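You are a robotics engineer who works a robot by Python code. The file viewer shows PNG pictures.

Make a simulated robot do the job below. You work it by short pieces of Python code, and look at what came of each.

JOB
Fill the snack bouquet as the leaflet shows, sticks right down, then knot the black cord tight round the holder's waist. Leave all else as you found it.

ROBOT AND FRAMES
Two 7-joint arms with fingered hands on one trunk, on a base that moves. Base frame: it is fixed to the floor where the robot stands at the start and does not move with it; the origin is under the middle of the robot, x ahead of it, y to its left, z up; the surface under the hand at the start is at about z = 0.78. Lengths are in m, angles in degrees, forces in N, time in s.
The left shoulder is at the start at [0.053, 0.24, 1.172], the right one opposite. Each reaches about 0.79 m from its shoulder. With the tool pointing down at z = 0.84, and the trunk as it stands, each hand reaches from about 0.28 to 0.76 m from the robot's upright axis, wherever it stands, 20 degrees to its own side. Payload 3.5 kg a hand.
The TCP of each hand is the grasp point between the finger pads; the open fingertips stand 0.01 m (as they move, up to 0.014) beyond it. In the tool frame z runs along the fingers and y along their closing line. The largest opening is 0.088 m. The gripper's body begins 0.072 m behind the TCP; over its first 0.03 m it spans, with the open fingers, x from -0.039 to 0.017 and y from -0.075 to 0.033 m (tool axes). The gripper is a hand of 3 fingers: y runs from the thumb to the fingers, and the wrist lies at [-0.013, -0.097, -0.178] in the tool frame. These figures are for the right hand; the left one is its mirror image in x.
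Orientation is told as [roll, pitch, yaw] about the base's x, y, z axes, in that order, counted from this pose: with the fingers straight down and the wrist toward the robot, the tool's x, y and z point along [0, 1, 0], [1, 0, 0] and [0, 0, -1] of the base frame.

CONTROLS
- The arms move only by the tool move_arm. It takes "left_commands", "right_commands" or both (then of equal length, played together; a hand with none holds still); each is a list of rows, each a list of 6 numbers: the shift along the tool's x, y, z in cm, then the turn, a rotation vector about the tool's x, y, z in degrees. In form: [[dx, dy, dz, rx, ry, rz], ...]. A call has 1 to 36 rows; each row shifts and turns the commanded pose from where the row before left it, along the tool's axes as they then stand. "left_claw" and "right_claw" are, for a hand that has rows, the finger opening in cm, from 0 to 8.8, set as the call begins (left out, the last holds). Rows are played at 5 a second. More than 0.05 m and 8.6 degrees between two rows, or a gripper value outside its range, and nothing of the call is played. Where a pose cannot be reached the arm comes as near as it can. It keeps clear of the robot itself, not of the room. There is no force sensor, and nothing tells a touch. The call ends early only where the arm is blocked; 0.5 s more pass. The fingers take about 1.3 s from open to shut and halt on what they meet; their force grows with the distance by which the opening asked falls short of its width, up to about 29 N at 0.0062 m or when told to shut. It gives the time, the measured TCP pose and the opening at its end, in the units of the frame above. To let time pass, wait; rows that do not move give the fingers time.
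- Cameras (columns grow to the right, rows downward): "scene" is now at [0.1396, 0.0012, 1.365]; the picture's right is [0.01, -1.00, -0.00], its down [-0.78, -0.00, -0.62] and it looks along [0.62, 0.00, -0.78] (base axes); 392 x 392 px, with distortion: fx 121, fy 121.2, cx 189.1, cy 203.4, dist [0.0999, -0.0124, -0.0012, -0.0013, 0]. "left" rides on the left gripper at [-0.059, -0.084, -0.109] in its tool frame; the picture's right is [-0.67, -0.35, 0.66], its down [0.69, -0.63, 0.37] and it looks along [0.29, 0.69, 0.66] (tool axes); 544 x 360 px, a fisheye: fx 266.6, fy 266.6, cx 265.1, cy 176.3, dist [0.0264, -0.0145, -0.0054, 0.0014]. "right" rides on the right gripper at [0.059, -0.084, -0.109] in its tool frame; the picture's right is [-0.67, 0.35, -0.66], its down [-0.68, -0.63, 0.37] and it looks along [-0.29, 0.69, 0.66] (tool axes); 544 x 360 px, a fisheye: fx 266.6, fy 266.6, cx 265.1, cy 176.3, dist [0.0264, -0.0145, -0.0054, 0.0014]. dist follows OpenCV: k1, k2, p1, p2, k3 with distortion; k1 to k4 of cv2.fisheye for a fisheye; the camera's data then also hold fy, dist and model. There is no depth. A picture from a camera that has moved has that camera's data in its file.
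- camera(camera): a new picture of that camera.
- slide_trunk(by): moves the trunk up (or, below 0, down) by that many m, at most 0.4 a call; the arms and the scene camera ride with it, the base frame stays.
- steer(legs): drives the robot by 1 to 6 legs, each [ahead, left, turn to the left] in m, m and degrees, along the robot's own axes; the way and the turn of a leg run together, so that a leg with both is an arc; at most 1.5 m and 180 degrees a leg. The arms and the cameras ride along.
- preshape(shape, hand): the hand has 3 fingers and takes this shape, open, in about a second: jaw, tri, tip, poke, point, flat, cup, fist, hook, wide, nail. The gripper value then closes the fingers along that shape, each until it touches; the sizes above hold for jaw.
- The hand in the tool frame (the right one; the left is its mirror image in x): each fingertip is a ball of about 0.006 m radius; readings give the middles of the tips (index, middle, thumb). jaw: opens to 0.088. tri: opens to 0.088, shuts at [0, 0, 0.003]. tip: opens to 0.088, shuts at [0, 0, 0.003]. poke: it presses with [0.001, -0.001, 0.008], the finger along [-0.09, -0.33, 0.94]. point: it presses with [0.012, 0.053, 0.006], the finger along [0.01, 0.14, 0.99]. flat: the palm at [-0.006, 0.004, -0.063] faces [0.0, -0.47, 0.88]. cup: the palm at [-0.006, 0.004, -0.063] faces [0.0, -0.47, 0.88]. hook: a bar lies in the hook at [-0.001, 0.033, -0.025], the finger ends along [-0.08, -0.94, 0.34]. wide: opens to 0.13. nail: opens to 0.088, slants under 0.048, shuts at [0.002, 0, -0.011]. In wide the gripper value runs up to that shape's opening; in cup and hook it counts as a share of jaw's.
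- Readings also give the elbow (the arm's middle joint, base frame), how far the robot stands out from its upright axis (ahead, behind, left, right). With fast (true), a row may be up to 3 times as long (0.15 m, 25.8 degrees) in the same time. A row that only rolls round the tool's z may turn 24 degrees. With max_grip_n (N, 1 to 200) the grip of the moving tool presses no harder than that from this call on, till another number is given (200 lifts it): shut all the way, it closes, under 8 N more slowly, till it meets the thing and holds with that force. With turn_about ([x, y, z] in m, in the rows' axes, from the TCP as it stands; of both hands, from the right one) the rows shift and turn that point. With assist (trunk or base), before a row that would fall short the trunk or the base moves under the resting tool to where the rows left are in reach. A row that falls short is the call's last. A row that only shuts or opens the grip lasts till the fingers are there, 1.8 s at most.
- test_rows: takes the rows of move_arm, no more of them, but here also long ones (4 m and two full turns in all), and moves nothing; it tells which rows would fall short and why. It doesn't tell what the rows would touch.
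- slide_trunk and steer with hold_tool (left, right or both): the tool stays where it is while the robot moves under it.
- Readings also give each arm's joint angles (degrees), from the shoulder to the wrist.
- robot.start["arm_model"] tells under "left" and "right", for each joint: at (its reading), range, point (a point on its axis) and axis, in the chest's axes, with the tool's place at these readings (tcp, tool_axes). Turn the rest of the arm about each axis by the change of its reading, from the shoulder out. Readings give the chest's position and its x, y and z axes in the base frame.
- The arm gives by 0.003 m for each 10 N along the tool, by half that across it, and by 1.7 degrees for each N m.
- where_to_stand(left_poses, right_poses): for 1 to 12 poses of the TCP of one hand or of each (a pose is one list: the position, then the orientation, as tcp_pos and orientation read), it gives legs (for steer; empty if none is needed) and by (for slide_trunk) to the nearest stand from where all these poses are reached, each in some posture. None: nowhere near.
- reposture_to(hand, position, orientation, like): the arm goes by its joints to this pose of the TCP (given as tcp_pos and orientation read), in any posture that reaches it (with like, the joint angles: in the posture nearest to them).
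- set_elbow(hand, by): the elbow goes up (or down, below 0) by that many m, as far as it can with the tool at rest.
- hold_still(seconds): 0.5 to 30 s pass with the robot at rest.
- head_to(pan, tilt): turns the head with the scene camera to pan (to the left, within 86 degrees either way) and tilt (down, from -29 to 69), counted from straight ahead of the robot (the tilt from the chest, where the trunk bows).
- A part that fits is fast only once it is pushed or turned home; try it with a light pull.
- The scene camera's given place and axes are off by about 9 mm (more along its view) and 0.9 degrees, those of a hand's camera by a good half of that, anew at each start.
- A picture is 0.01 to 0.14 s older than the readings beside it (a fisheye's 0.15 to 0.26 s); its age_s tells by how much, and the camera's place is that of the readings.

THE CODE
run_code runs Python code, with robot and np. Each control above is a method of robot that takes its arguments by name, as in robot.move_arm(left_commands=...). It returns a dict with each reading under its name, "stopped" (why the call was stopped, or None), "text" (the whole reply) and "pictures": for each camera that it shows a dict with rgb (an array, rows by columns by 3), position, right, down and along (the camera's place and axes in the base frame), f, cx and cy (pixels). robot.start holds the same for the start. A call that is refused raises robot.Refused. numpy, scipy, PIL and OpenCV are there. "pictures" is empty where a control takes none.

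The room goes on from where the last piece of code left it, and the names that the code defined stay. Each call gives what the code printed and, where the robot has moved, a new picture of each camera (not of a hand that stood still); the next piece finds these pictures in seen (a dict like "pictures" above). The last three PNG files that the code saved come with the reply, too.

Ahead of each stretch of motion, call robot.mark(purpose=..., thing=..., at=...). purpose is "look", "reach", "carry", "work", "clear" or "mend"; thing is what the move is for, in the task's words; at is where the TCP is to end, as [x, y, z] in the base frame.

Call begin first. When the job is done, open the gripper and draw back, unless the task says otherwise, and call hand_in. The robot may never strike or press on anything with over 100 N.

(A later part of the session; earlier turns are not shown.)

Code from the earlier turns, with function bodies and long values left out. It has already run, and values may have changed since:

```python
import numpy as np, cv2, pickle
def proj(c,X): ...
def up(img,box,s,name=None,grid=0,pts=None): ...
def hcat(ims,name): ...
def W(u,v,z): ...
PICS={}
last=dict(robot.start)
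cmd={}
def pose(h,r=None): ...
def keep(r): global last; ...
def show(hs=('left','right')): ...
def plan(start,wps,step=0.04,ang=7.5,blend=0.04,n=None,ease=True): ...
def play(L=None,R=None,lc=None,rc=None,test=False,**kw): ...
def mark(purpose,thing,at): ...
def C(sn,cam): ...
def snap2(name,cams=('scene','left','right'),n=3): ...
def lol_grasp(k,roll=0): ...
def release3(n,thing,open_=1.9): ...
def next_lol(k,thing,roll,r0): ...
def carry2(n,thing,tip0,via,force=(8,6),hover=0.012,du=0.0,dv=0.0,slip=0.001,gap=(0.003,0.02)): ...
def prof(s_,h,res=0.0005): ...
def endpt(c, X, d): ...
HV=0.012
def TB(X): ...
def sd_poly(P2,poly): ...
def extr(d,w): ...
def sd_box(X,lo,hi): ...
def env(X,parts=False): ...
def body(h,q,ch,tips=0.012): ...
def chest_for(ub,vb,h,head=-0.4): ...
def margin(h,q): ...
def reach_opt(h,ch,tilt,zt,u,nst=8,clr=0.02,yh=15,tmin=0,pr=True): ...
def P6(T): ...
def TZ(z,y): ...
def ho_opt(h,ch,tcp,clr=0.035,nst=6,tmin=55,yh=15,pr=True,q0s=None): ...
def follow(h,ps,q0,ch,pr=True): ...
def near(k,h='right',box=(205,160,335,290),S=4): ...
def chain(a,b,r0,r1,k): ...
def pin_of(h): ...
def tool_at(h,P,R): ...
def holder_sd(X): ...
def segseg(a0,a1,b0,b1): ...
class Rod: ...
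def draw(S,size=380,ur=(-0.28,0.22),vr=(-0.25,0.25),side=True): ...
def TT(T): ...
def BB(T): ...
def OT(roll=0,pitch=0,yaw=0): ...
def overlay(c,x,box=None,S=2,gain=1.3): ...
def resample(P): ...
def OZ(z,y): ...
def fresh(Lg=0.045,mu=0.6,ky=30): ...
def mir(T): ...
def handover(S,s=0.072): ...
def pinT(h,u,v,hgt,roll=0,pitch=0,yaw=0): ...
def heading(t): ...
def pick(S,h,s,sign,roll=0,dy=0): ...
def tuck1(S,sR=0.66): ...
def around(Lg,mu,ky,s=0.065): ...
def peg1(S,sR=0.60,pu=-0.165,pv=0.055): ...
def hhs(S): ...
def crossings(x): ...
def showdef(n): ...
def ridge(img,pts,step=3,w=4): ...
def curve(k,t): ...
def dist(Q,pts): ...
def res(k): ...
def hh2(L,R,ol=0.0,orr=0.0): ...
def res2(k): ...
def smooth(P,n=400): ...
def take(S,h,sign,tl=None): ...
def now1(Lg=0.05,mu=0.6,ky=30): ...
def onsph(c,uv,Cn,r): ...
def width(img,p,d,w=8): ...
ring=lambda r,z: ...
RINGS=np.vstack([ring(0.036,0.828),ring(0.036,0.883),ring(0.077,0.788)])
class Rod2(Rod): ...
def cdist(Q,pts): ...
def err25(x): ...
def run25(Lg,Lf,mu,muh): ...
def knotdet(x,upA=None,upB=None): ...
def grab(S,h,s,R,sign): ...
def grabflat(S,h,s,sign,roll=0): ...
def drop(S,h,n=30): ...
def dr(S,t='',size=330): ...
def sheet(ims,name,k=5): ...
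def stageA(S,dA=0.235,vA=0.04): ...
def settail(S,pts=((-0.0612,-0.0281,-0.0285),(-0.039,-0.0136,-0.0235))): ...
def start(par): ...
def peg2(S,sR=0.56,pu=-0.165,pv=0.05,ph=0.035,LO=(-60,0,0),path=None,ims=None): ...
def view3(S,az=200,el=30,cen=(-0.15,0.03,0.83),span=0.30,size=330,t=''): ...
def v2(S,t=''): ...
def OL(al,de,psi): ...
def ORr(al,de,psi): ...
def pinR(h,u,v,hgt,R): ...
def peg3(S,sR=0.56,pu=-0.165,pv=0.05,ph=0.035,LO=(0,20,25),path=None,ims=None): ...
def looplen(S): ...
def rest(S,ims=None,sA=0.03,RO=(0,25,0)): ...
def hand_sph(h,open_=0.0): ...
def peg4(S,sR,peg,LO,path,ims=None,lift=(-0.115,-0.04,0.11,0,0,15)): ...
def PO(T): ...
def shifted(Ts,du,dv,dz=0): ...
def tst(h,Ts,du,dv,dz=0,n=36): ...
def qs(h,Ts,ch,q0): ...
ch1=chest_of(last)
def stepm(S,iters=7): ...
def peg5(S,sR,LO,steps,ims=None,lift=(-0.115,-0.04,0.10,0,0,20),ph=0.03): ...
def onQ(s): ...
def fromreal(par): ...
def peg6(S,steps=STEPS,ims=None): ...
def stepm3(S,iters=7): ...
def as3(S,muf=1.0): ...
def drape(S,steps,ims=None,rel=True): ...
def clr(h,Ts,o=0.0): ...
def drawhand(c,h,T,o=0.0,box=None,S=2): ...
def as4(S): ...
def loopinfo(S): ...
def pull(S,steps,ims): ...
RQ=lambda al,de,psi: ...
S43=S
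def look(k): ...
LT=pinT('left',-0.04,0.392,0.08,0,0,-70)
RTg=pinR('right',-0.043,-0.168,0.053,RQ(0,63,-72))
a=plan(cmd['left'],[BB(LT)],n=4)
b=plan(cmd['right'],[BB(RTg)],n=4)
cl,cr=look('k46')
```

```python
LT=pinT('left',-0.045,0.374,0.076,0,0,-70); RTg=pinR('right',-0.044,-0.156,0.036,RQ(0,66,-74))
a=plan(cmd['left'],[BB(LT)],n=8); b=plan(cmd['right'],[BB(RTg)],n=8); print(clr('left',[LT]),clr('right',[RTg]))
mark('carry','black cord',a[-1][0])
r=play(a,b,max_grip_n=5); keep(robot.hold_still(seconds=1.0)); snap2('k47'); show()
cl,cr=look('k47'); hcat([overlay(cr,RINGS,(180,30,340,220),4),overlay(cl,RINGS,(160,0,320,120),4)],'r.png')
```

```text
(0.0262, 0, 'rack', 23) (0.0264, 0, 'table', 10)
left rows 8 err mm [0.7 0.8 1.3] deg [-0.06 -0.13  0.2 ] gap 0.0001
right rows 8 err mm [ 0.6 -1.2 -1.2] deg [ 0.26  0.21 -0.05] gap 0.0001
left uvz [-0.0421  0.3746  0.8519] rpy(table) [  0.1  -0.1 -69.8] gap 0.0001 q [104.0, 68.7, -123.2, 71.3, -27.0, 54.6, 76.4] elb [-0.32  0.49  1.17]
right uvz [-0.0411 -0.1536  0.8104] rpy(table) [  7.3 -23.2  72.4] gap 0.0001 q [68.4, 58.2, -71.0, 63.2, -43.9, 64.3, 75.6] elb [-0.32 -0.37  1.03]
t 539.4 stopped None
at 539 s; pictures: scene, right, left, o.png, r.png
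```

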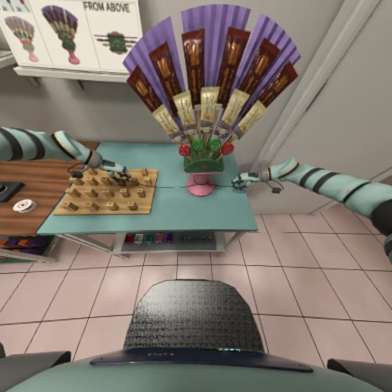

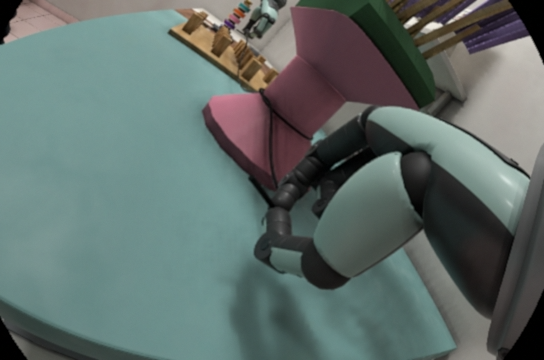

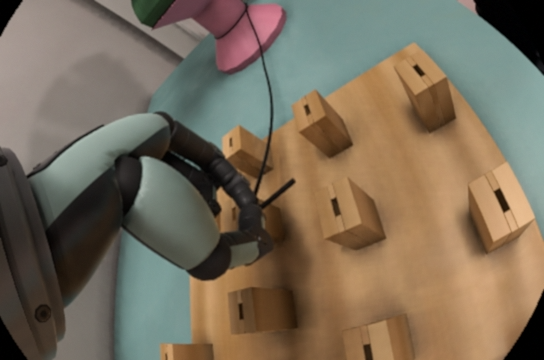

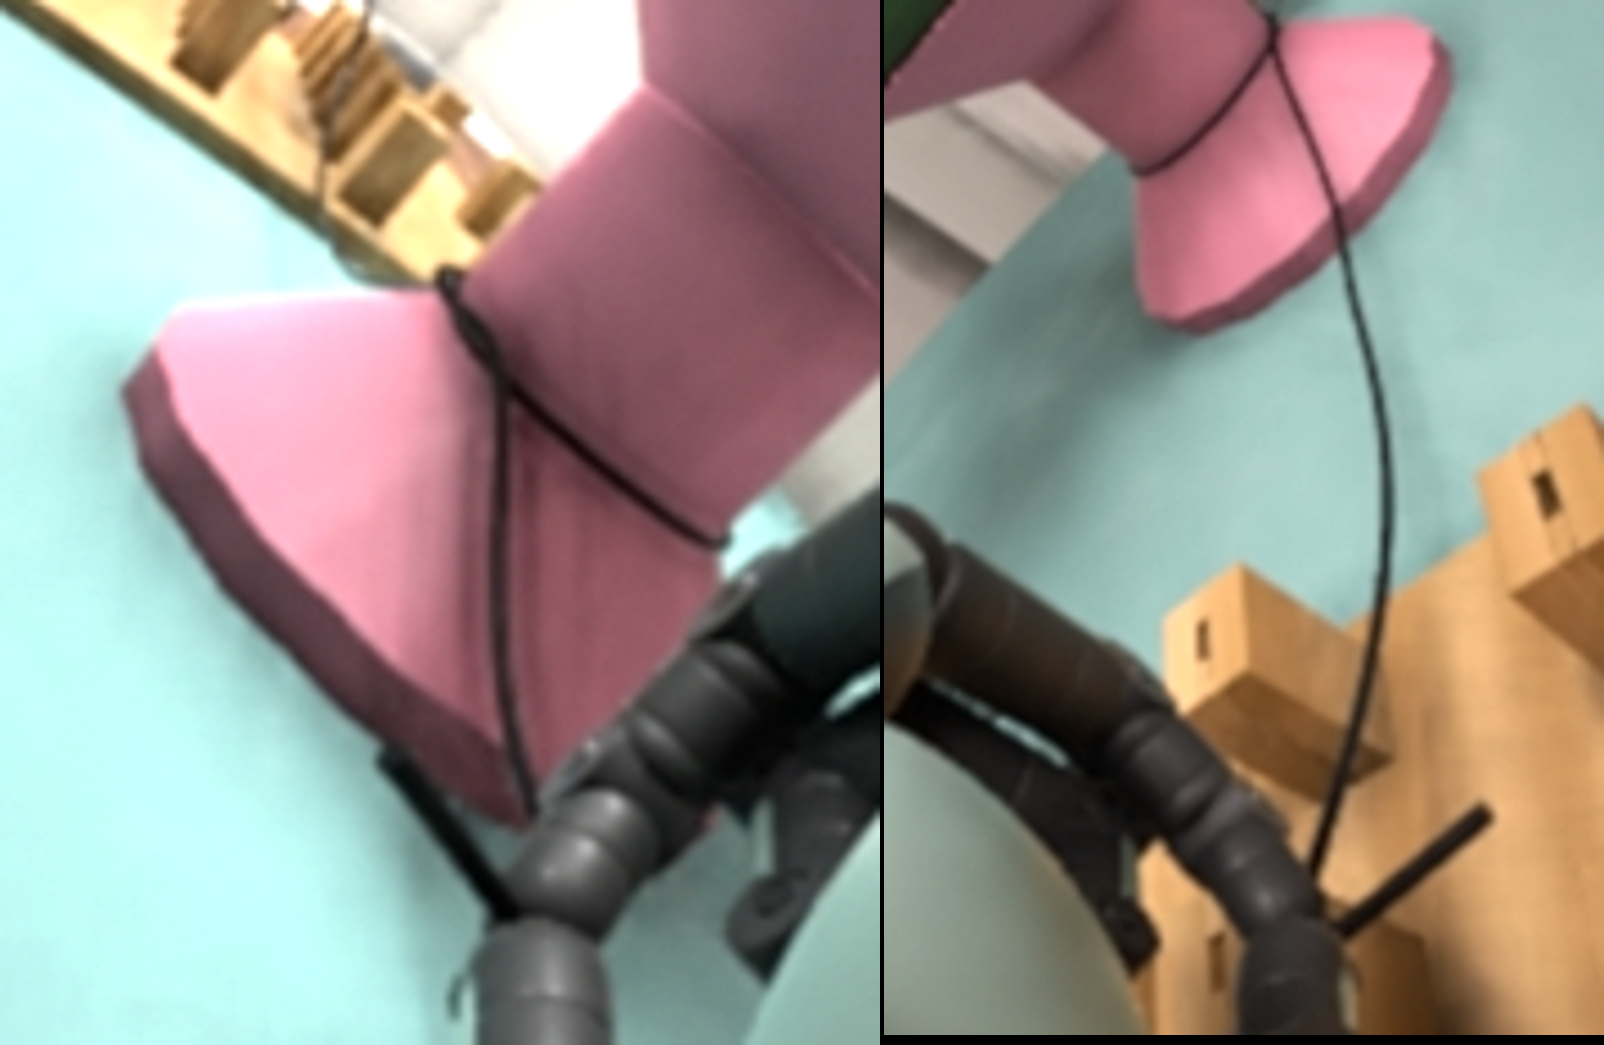

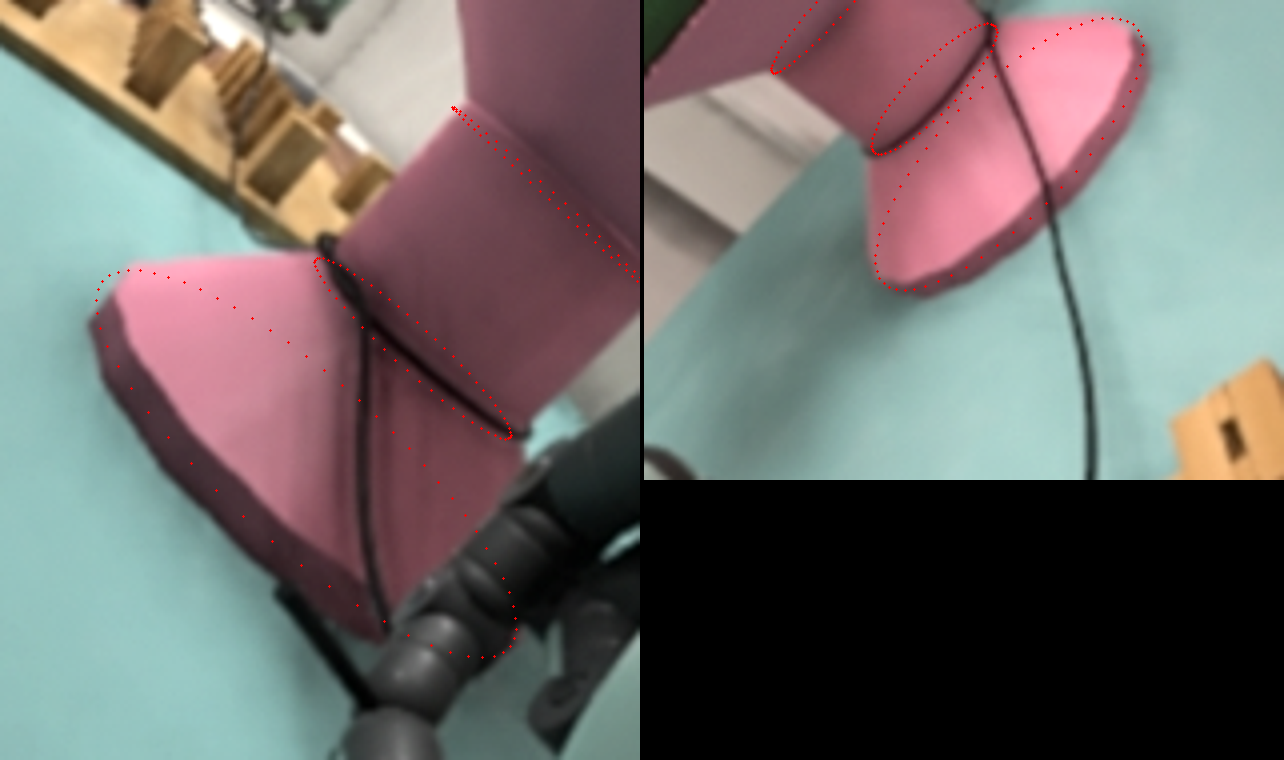

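```python
snap2('k47b',('right',),12); img=PICS['k47b']['right']['rgb'].astype(float); g=np.clip((img/110)**0.6*255,0,255).astype(np.uint8)
up(g,(245,75,325,150),12,'r.png')
S=S43.copy()
for k in ('k43','k45','k47'): S.move(L=[TT(PICS[k]['left']['tool'])],R=[TT(PICS[k]['right']['tool'])],ds=0.001,settle=10); print(k,knotdet(S.x),loopinfo(S))
S47=S
LS=[pinT('left',-0.10,0.335,0.115,0,0,-70),pinT('left',-0.195,0.285,0.09,0,0,-75),pinT('left',-0.222,0.275,0.016,0,0,-80)]
RS=[pinR('right',-0.046,-0.152,0.014,RQ(0,75,-78))]
a=plan(cmd['left'],[BB(T) for T in LS],step=0.022,blend=0.04); b=plan(cmd['right'],[BB(T) for T in RS],n=8); b+=[b[-1]]*(len(a)-8)
S=S47.copy(); ims=[]
for i,(x,y) in enumerate(zip(a,b)):
    S.move(L=[TT(x)],R=[TT(y)],ds=0.002,settle=2); print(round(float(env(S.x,True)['rack'].min()),3),end=' ')
    if i%5==4: ims.append(draw(S,size=380,ur=(-0.3,0.09),vr=(-0.2,0.4)))
del S.grip['left'],S.grip['right']; S.hands={}; S.settle(40); ims.append(draw(S,size=380,ur=(-0.3,0.09),vr=(-0.2,0.4))); hcat(ims,'o.png'); print(loopinfo(S),S.x[-1])
print(len(a),clr('left',[TT(T) for T in a]),clr('right',[TT(T) for T in b])); x=follow('left',a,np.array(last['left_joint angles']),ch1); r=play(a,b,test=True)
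```

```text
k43 3 loop 0.26 zb 0.828 T 1.9 1.9
k45 3 loop 0.25 zb 0.829 T 5.5 5.7
k47 3 loop 0.25 zb 0.829 T 0.2 0.5
-0.004 -0.003 0.0 0.002 0.004 0.005 0.006 0.005 0.006 0.004 -0.003 -0.009 -0.011 -0.012 loop 0.25 zb 0.829 T -0.0 -0.0 [-0.251   0.2771  0.7826]
14 (0.0152, 13, 'table', 23) (0.0081, 7, 'table', 10)
left min clr (-0.0, 10, 'table', 0.0002, 15) max err 0.0002 min margin 10 q end [ 107.   76. -132.  117.  -34.   17.   93.]
TEST 14 every row is in reach
left fingertips at the last pose, as now bent (base frame): [[0.405, -0.041, 0.802], [0.412, -0.033, 0.839], [0.403, -0.032, 0.803]]
right fingertips at the last pose, as now bent (base frame): [[0.626, -0.439, 0.8], [0.637, -0.454, 0.834], [0.627, -0.45, 0.798]]
at 539 s; pictures: scene, r.png, o.png
```

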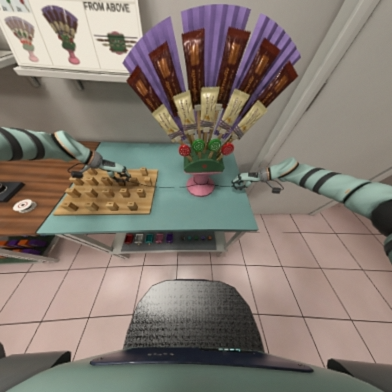

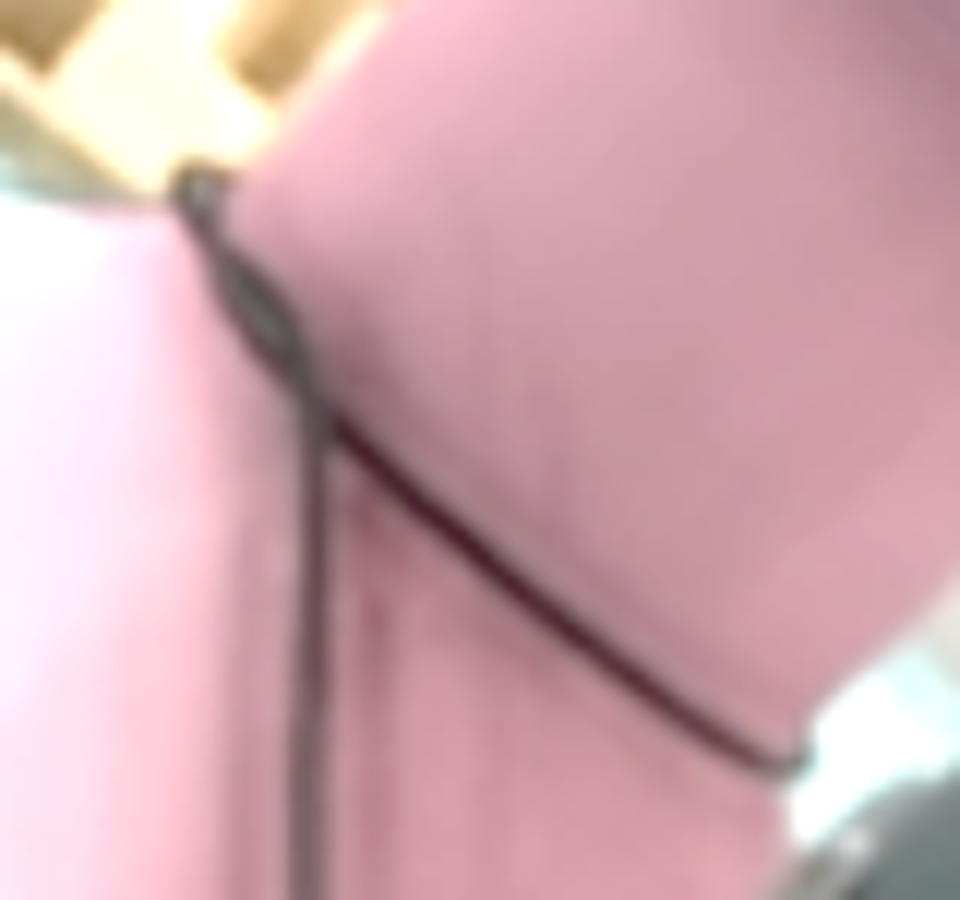

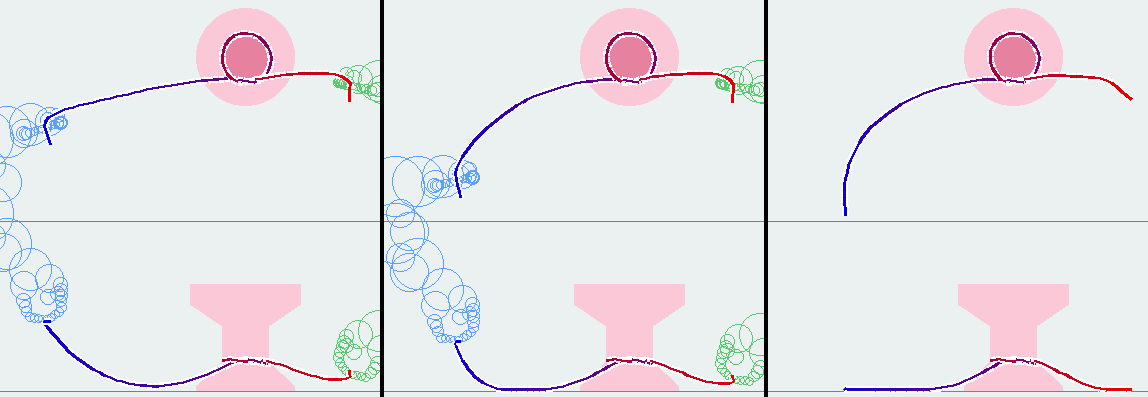

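```python
RS=[pinR('right',-0.046,-0.152,0.018,RQ(0,75,-78))]; ims=[]; OPT={}
for nm,LS in {'a':[pinT('left',-0.085,0.31,0.125,0,0,-70),pinT('left',-0.17,0.225,0.11,0,0,-62),pinT('left',-0.21,0.15,0.018,0,0,-50)],
              'b':[pinT('left',-0.085,0.31,0.125,0,0,-70),pinT('left',-0.17,0.21,0.12,0,0,-65),pinT('left',-0.205,0.12,0.018,0,0,-45)]}.items():
    a=plan(cmd['left'],[BB(T) for T in LS],step=0.024,blend=0.05); b=plan(cmd['right'],[BB(T) for T in RS],n=8); b+=[b[-1]]*(len(a)-8); OPT[nm]=(a,b)
    S=S47.copy()
    for i,(x,y) in enumerate(zip(a,b)):
        S.move(L=[TT(x)],R=[TT(y)],ds=0.002,settle=2); print(round(float(env(S.x,True)['rack'].min()),3),end=' ')
    ims.append(draw(S,size=380,ur=(-0.3,0.09),vr=(-0.2,0.4))); del S.grip['left'],S.grip['right']; S.hands={}; S.settle(40); ims.append(draw(S,size=380,ur=(-0.3,0.09),vr=(-0.2,0.4))); print(loopinfo(S),S.x[-1])
    print(len(a),clr('left',[TT(T) for T in a]),clr('right',[TT(T) for T in b],0.016)); x=follow('left',a,np.array(last['left_joint angles']),ch1); r=play(a,b,test=True)
hcat(ims,'o.png')
```

```text
-0.005 -0.006 -0.001 0.005 0.008 0.008 0.008 0.01 0.011 0.014 0.016 0.019 0.024 0.03 0.035 0.037 loop 0.25 zb 0.829 T -0.0 -0.0 [-0.234   0.1337  0.7826]
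16 (0.0172, 15, 'table', 23) (0.0101, 15, 'table', 10)
left min clr (0.002, 10, 'table', 0.0, 18) max err 0.0002 min margin 3 q end [ 111.   54. -129.  126.   20.  -32.  106.]
TEST 16 every row is in reach
left fingertips at the last pose, as now bent (base frame): [[0.432, -0.163, 0.804], [0.435, -0.152, 0.841], [0.426, -0.156, 0.805]]
right fingertips at the last pose, as now bent (base frame): [[0.626, -0.439, 0.803], [0.637, -0.454, 0.838], [0.627, -0.45, 0.802]]
-0.005 -0.006 -0.001 0.005 0.009 0.009 0.01 0.013 0.018 0.021 0.024 0.027 0.031 0.035 0.04 0.045 0.047 loop 0.25 zb 0.829 T -0.0 -0.0 [-0.227   0.101   0.7826]
17 (0.0172, 16, 'table', 23) (0.0101, 16, 'table', 10)
left min clr (0.002, 10, 'table', 0.0, 8) max err 0.0001 min margin 3 q end [ 122.   39. -139.  124.   11.  -37.  138.]
TEST 17 every row is in reach
left fingertips at the last pose, as now bent (base frame): [[0.441, -0.192, 0.804], [0.443, -0.181, 0.841], [0.434, -0.185, 0.805]]
right fingertips at the last pose, as now bent (base frame): [[0.626, -0.439, 0.803], [0.637, -0.454, 0.838], [0.627, -0.45, 0.802]]
at 539 s; pictures: scene, o.png
```

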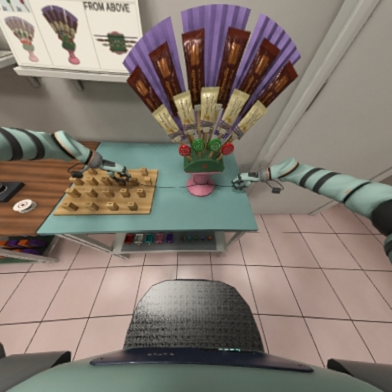

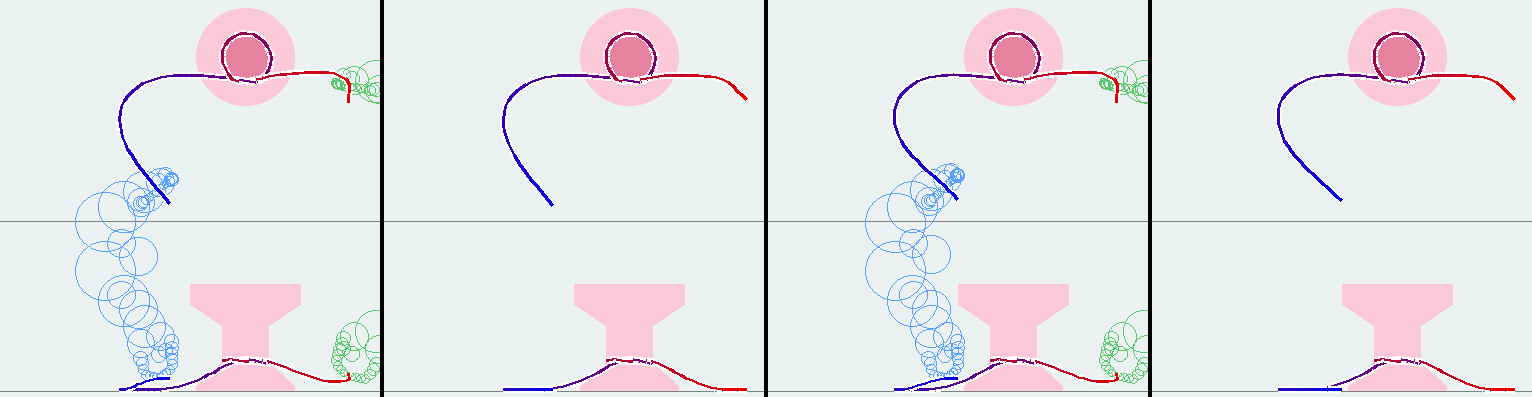

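```python
LS=[pinT('left',-0.08,0.315,0.12,0,0,-70),pinT('left',-0.165,0.235,0.10,0,0,-66),pinT('left',-0.205,0.172,0.018,0,0,-60)]
a=plan(cmd['left'],[BB(T) for T in LS],step=0.022,blend=0.05); b=plan(cmd['right'],[BB(T) for T in RS],n=8); b+=[b[-1]]*(len(a)-8)
print(len(a),clr('left',[TT(T) for T in a])); x=follow('left',a,np.array(last['left_joint angles']),ch1); r=play(a,b,test=True)
if 'every row' in r['text']:
    mark('carry','black cord',a[-1][0])
    r=play(a,b,max_grip_n=5); keep(robot.hold_still(seconds=0.5)); snap2('k48',n=6); show()
    cl=C('k48','left'); cr=C('k48','right')
    up(np.clip(cl['rgb']*1.3,0,255).astype(np.uint8),(0,0,544,360),2,'l.png'); up(np.clip(cr['rgb']*1.7,0,255).astype(np.uint8),(200,10,380,200),5,'r.png')
```

```text
16 (0.0172, 15, 'table', 23)
left min clr (0.002, 10, 'table', 0.0002, 6) max err 0.0002 min margin 5 q end [ 119.   51. -141.  122.  -15.  -19.  129.]
TEST 16 every row is in reach
left fingertips at the last pose, as now bent (base frame): [[0.434, -0.141, 0.804], [0.439, -0.131, 0.841], [0.429, -0.133, 0.805]]
right fingertips at the last pose, as now bent (base frame): [[0.626, -0.439, 0.803], [0.637, -0.454, 0.838], [0.627, -0.45, 0.802]]
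left rows 16 err mm [ 0.  -0.7  1.3] deg [ 0.06 -0.31  0.1 ] gap 0.0001
right rows 16 err mm [ 2.  -1.5 -0.8] deg [ 0.13 -0.02  0.01] gap 0.0001
left uvz [-0.2028  0.1714  0.7938] rpy(table) [  0.4  -0.2 -59.9] gap 0.0001 q [119.6, 50.6, -142.4, 122.6, -15.5, -20.1, 130.9] elb [-0.28  0.4   1.22]
right uvz [-0.0419 -0.1508  0.7923] rpy(table) [  3.2 -14.8  77.6] gap 0.0001 q [72.2, 56.7, -76.5, 64.0, -50.6, 61.7, 78.4] elb [-0.31 -0.37  1.05]
t 544.1 stopped None
at 544 s; pictures: scene, right, left, l.png, r.png
```

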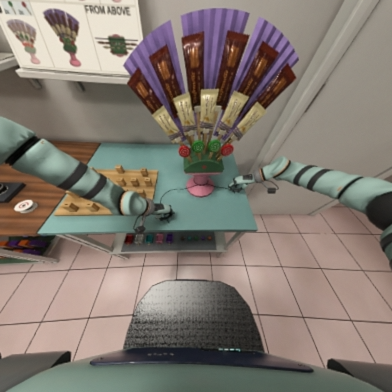

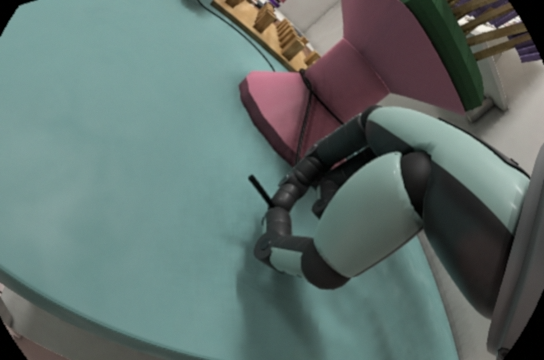

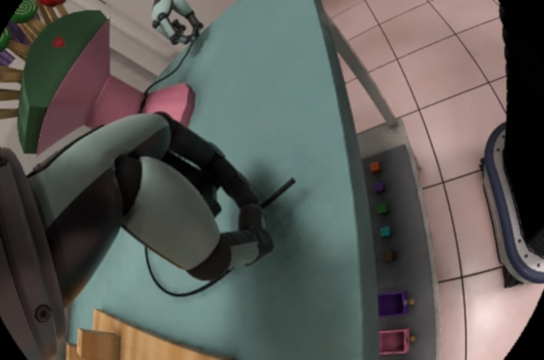

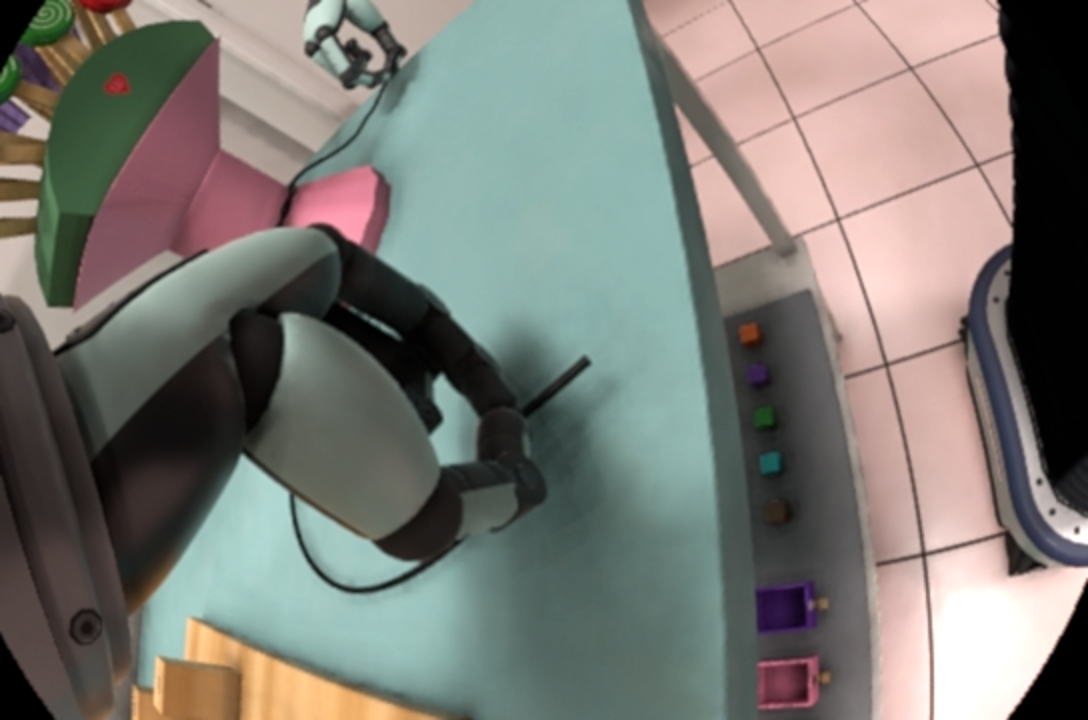

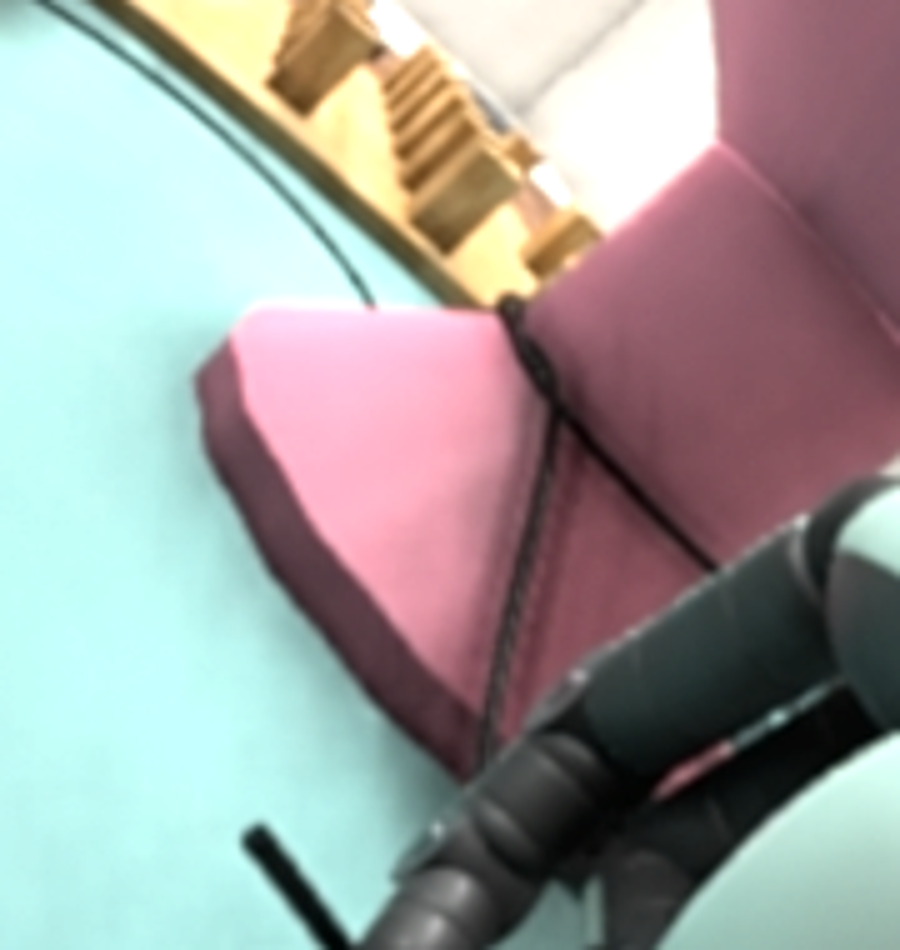

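```python
KN=W(-0.04,HV,0.832)
def camat(h,T):
    c=dict(C('k48',h)); p0,R0_=pose(h); p,R=BB(T); M=R@R0_.T
    c['position']=p+M@(np.array(c['position'])-p0)
    for k in('right','down','along'): c[k]=M@np.array(c[k])
    return c
for T in [(np.array([-0.15,-0.16,0.86]),RQ(0,75,-78)),(np.array([-0.17,-0.15,0.86]),OT(0,0,50)),(np.array([-0.17,-0.13,0.86]),OT(0,0,30)),(np.array([-0.18,-0.13,0.87]),OT(15,0,40)),(np.array([-0.18,-0.14,0.86]),OT(30,-20,25))]:
    c=camat('right',T); print('R',proj(c,KN).round(0),np.linalg.norm(KN-c['position']).round(2))
for T in [(np.array([-0.23,0.2,0.87]),OT(0,0,-60)),(np.array([-0.22,0.18,0.87]),OT(0,0,-35)),(np.array([-0.22,0.17,0.87]),OT(-20,0,-20)),(np.array([-0.22,0.16,0.87]),OT(0,0,-15))]:
    c=camat('left',T); print('L',proj(c,KN).round(0),np.linalg.norm(KN-c['position']).round(2))
```

```text
R [318. 165.] 0.34
R [309.  90.] 0.32
R [273.  62.] 0.3
R [297.  96.] 0.32
R [301.  42.] 0.3
L [185. 122.] 0.4
L [234.  69.] 0.36
L [271.  66.] 0.35
L [276.  39.] 0.33
at 544 s; pictures: none, as the robot has not moved
```

```python
pl,Rl=cmd['left']; pr2,Rr=cmd['right']
TL=(np.array([-0.235,0.19,0.885]),OT(-12,0,-35)); TR=(np.array([-0.18,-0.15,0.875]),OT(5,0,42))
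a=[(pl,Rl)]*3+plan((pl,Rl),[(pl+[0,0,0.045],Rl),BB(TL)],n=11,blend=0.02); b=[(pr2+[0,0,0.002*i],Rr) for i in range(3)]+plan((pr2+[0,0,0.004],Rr),[(pr2+[0,0,0.045],Rr),BB(TR)],n=11,blend=0.02)
print(clr('left',[TT(T) for T in a],0.04),clr('right',[TT(T) for T in b],0.04)); r=play(a,b,test=True)
if 'every row' in r['text']:
    mark('clear','black cord',b[-1][0])
    r=play(a,b,lc=4.0,rc=4.0); keep(robot.hold_still(seconds=1.0)); snap2('k49',n=10); show()
    cl=C('k49','left'); cr=C('k49','right'); ims=[]
    for c,g in((cl,1.3),(cr,1.6)):
        q=proj(c,KN).astype(int); x0=q[0]-70; y0=max(0,q[1]-60); ims.append(up(np.clip(c['rgb']*g,0,255).astype(np.uint8),(x0,y0,x0+140,y0+120),6.5))
    hcat(ims,'o.png')
```

```text
(0.0177, 2, 'table', 8) (0.0071, 0, 'table', 10)
TEST 14 every row is in reach
left fingertips at the last pose, as now bent (base frame): [[0.403, -0.125, 0.897], [0.406, -0.106, 0.931], [0.395, -0.119, 0.897]]
right fingertips at the last pose, as now bent (base frame): [[0.494, -0.451, 0.885], [0.501, -0.464, 0.922], [0.488, -0.461, 0.886]]
left rows 14 err mm [ 0.3 -1.   0.5] deg [-0.01 -0.36 -0.2 ] gap 0.0401
right rows 14 err mm [-0.3 -0.9 -0.3] deg [ 0.07 -0.07 -0.  ] gap 0.0401
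left uvz [-0.2346  0.1888  0.8854] rpy(table) [-11.7  -0.3 -35.2] gap 0.0401 q [136.5, 66.6, -146.8, 138.6, 14.1, -21.9, 128.0] elb [-0.35  0.45  1.28]
right uvz [-0.18   -0.151   0.8747] rpy(table) [ 4.9 -0.1 42.1] gap 0.0401 q [30.7, 52.6, -10.0, 124.2, -142.6, 96.1, 156.8] elb [-0.44 -0.4   0.93]
t 549.9 stopped None
at 550 s; pictures: scene, right, left, o.png
```

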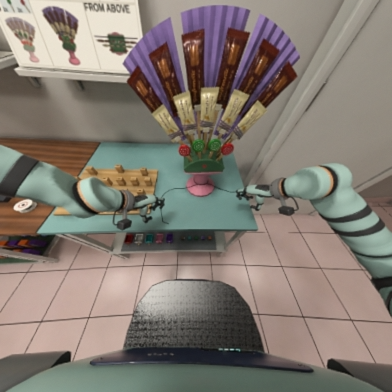

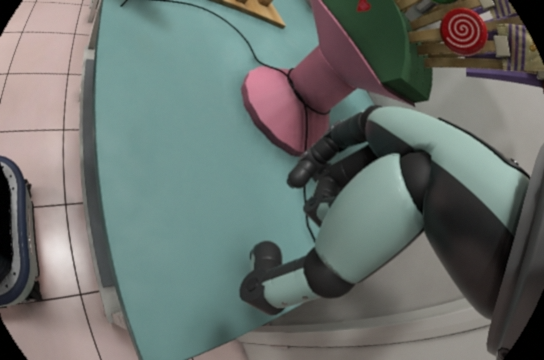

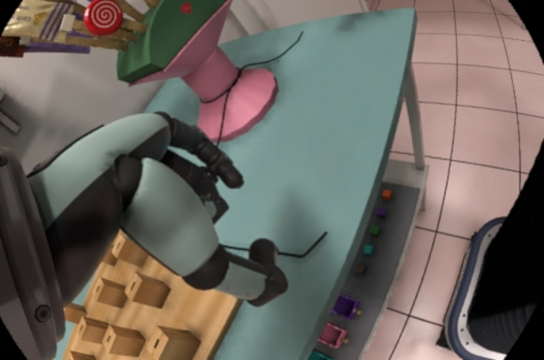

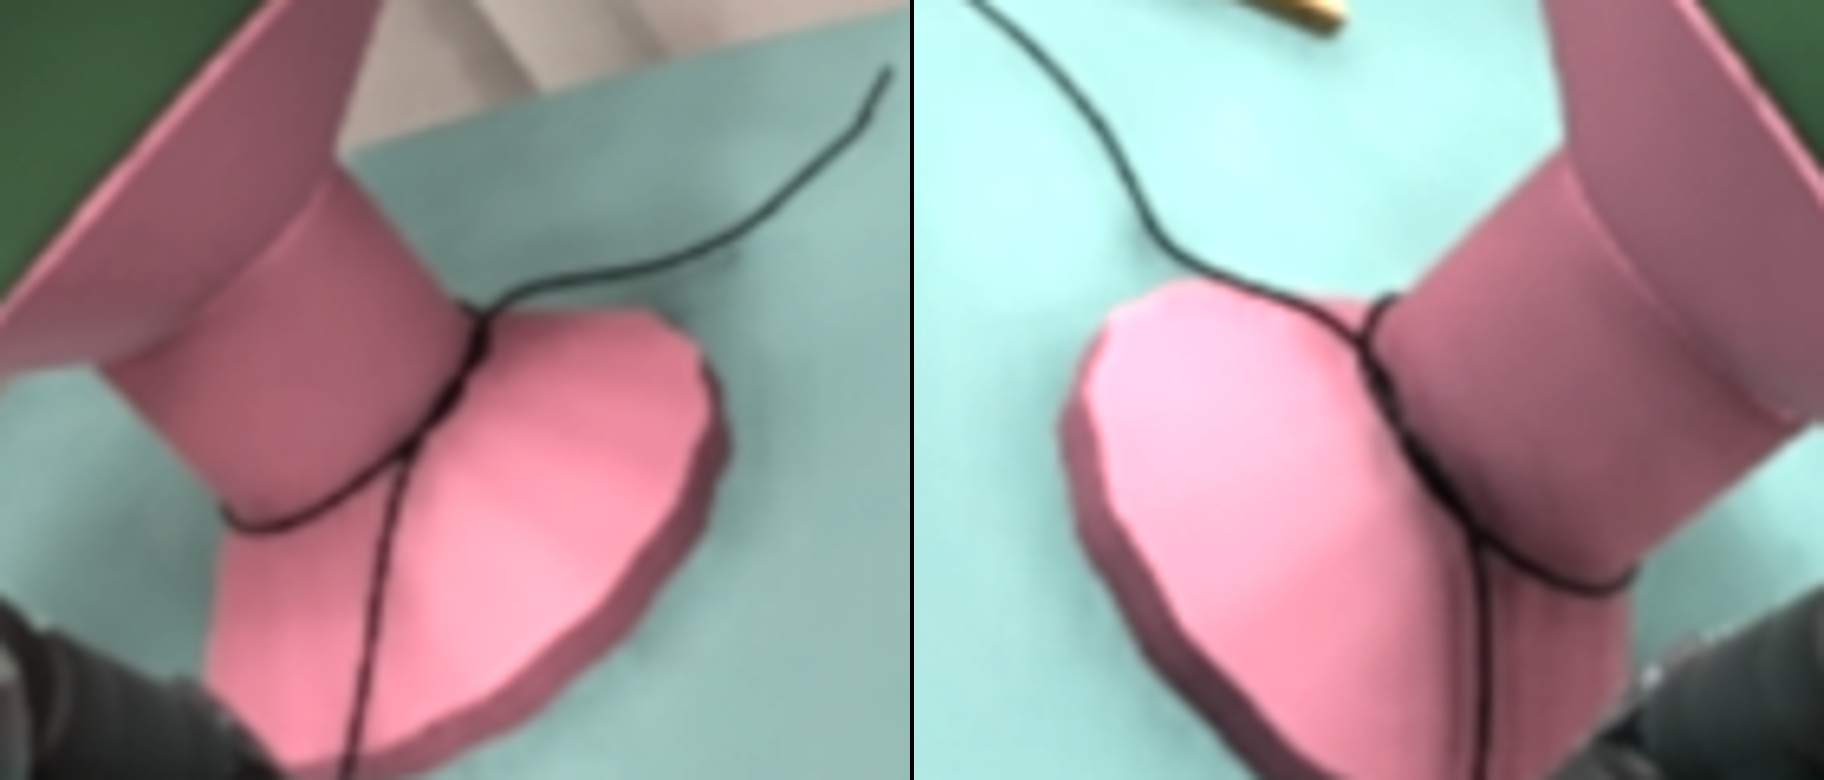

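```python
keep(robot.hold_still(seconds=10)); snap2('k50',n=10); show()
ims=[]
for h,g in(('left',1.3),('right',1.6)):
    row=[]
    for k in('k49','k50'):
        c=C(k,h); q=proj(c,KN).astype(int); x0=q[0]-45; y0=max(0,q[1]-40); row.append(overlay(c,ring(0.0377,0.831)[::3],(x0,y0,x0+90,y0+80),5,g))
    ims+=row
hcat(ims,'o.png')
hcat([up(np.clip(PICS[k]['scene']['rgb']*1.2,0,255).astype(np.uint8),(110,0,310,230),4) for k in('k26','k50')],'l.png')
```

```text
left uvz [-0.2346  0.1888  0.8854] rpy(table) [-11.7  -0.3 -35.2] gap 0.0401 q [136.5, 66.6, -146.8, 138.6, 14.1, -21.9, 128.0] elb [-0.35  0.45  1.28]
right uvz [-0.18   -0.151   0.8746] rpy(table) [ 4.9 -0.1 42.1] gap 0.0401 q [30.7, 52.6, -10.0, 124.2, -142.6, 96.1, 156.8] elb [-0.44 -0.4   0.93]
t 559.9 stopped None
at 560 s; pictures: scene, o.png, l.png
```

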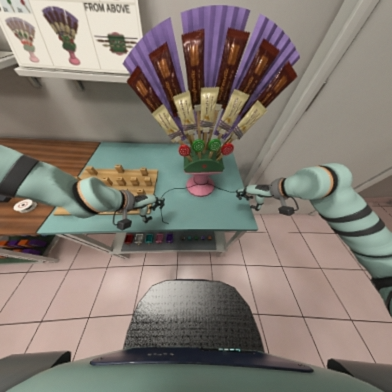

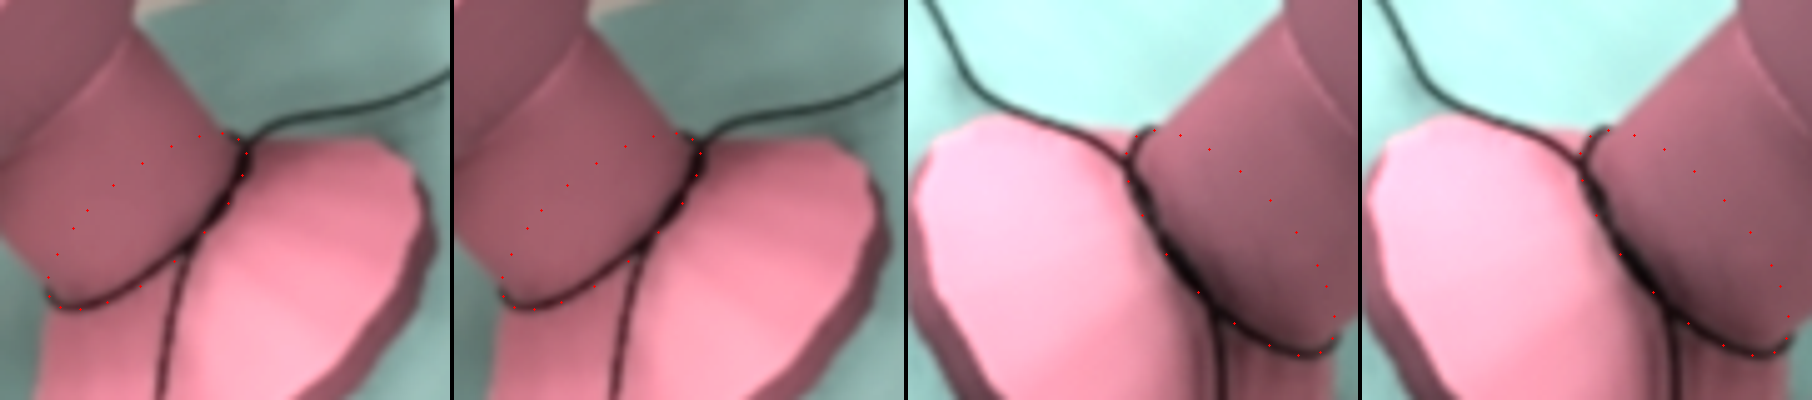

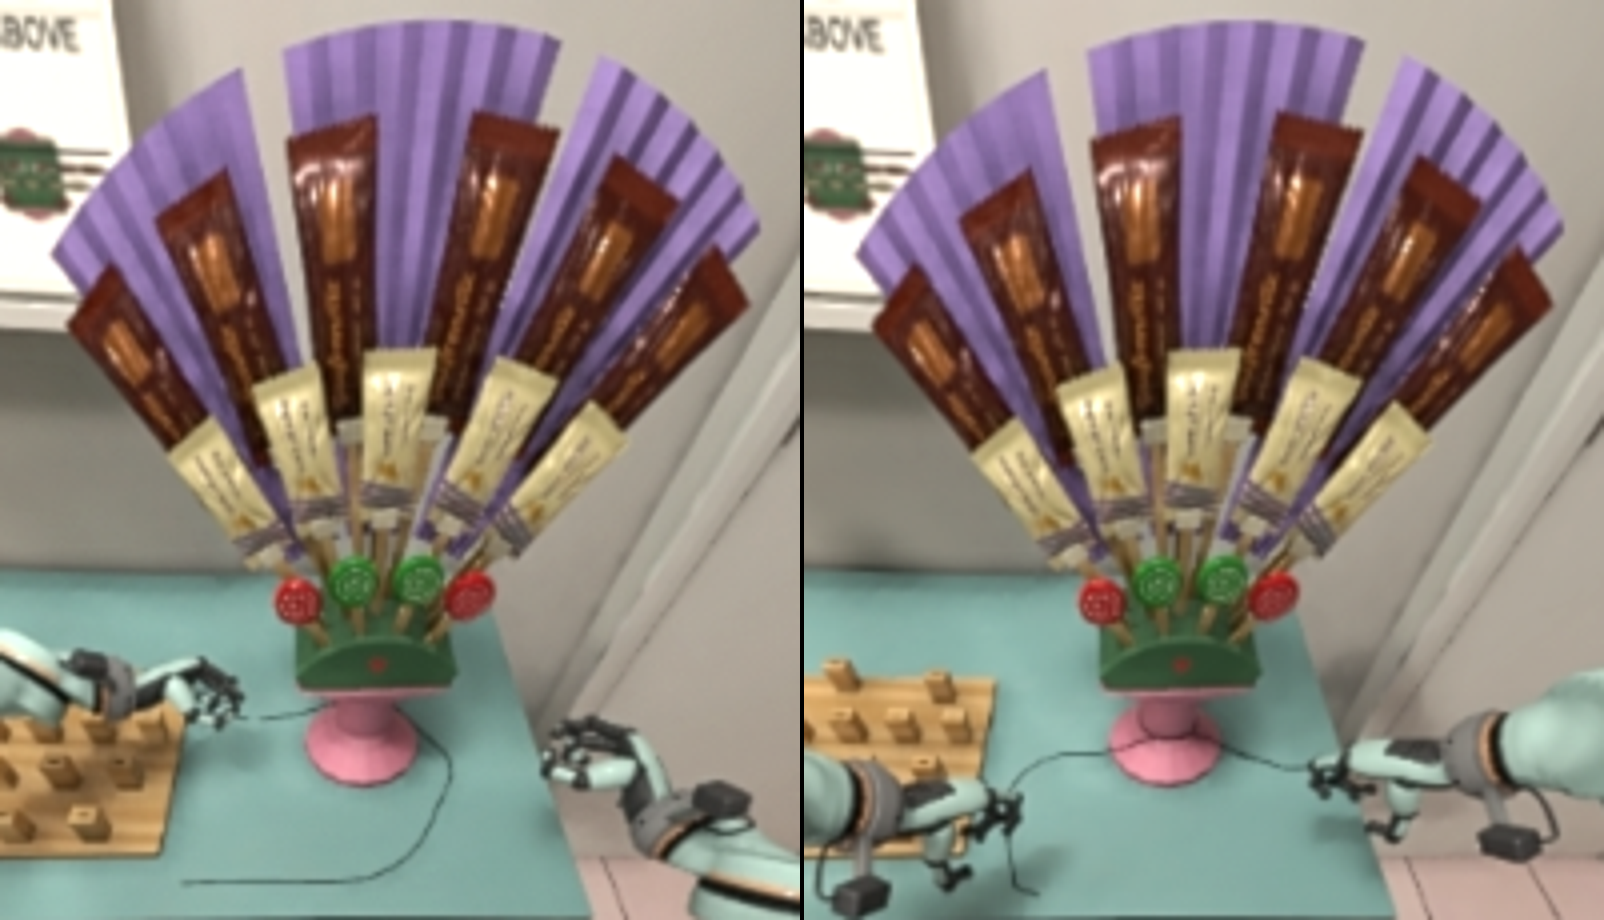

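```python
TL=(np.array([-0.24,0.26,0.955]),OT(-25,0,-25)); TR=(np.array([-0.2,-0.19,0.945]),OT(8,0,42))
a=plan(cmd['left'],[BB(TL)],n=7); b=plan(cmd['right'],[BB(TR)],n=7)
print(clr('left',[TT(T) for T in a],0.08),clr('right',[TT(T) for T in b],0.08)); x=follow('left',a,np.array(last['left_joint angles']),ch1); y=follow('right',b,np.array(last['right_joint angles']),ch1); r=play(a,b,test=True)
if 'every row' in r['text']:
    mark('clear','black cord',b[-1][0])
    r=play(a,b,lc=8.8,rc=8.8); keep(robot.hold_still(seconds=0.5)); snap2('k51',n=6); show()
    ims=[]
    for h,g in(('left',1.3),('right',1.5)):
        c=C('k51',h); q=proj(c,KN).astype(int); x0=q[0]-70; y0=max(0,q[1]-60); ims.append(up(np.clip(c['rgb']*g,0,255).astype(np.uint8),(x0,y0,x0+140,y0+120),5))
    hcat(ims,'o.png')
```

```text
(0.1169, 0, 'table', 8) (0.0894, 1, 'tray', 2)
left min clr (0.098, 10, 'table', 0.0, 3) max err 0.0002 min margin 3 q end [ 143.  102. -144.  137.  106.  -26.   37.]
right min clr (0.089, 10, 'table', 0.0, 15) max err 0.0001 min margin 15 q end [  31.   60.    2.  125. -130.  104.  154.]
TEST 7 every row is in reach
left fingertips at the last pose, as now bent (base frame): [[0.413, -0.058, 0.965], [0.392, -0.03, 0.988], [0.363, -0.04, 0.965]]
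right fingertips at the last pose, as now bent (base frame): [[0.496, -0.478, 0.956], [0.487, -0.508, 0.983], [0.461, -0.517, 0.956]]
left rows 7 err mm [ 1.5 -1.   0.3] deg [-0.08 -0.18 -0.1 ] gap 0.0835
right rows 7 err mm [-0.4 -1.9  0.5] deg [-0.21  0.08  0.1 ] gap 0.0784
left uvz [-0.2386  0.2589  0.9552] rpy(table) [-25.   -0.2 -25.1] gap 0.0835 q [142.4, 103.7, -142.2, 137.6, 106.4, -27.7, 37.7] elb [-0.48  0.57  1.22]
right uvz [-0.2004 -0.1918  0.9454] rpy(table) [ 7.9  0.2 42.1] gap 0.0784 q [30.9, 60.6, 2.8, 125.4, -129.9, 104.1, 153.8] elb [-0.44 -0.43  0.97]
t 562.4 stopped None
at 563 s; pictures: scene, right, left, o.png
```

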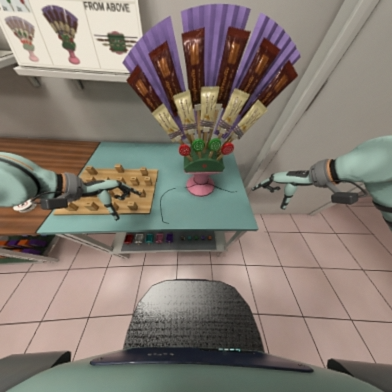

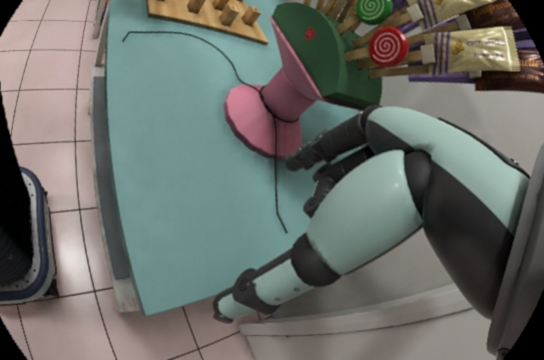

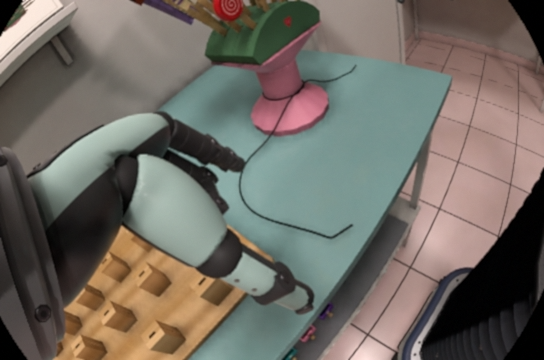

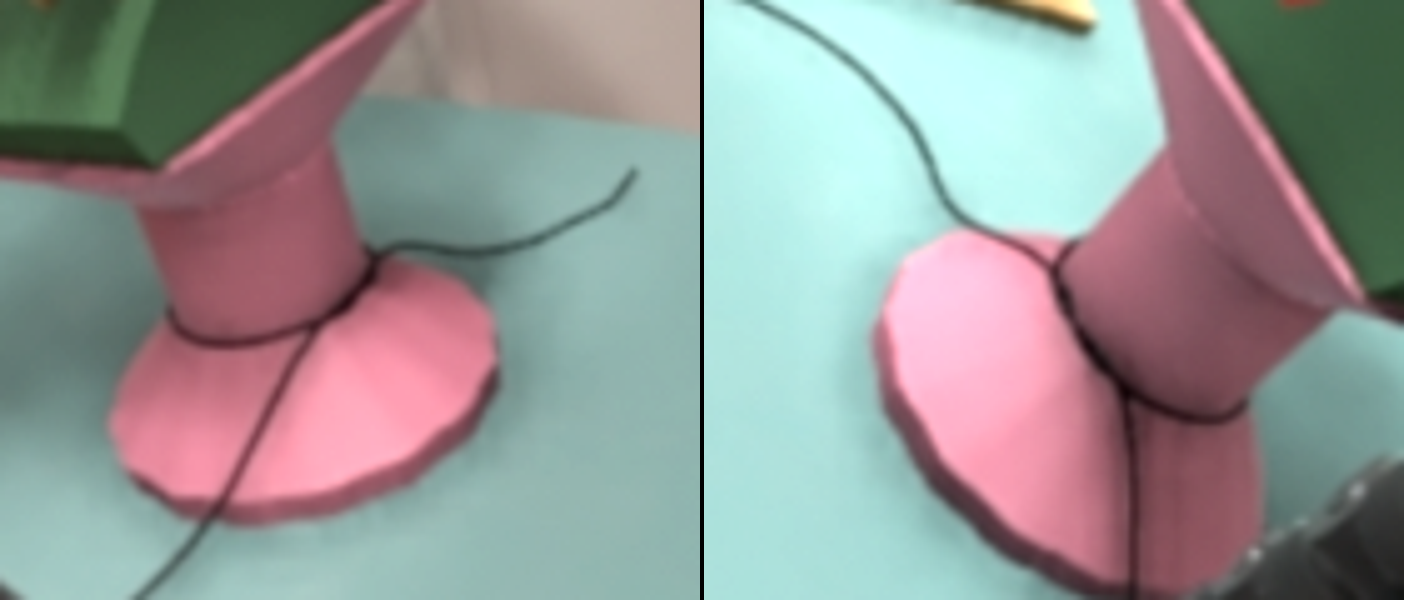

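Request:
hand_in()

```text
Handed in.
```

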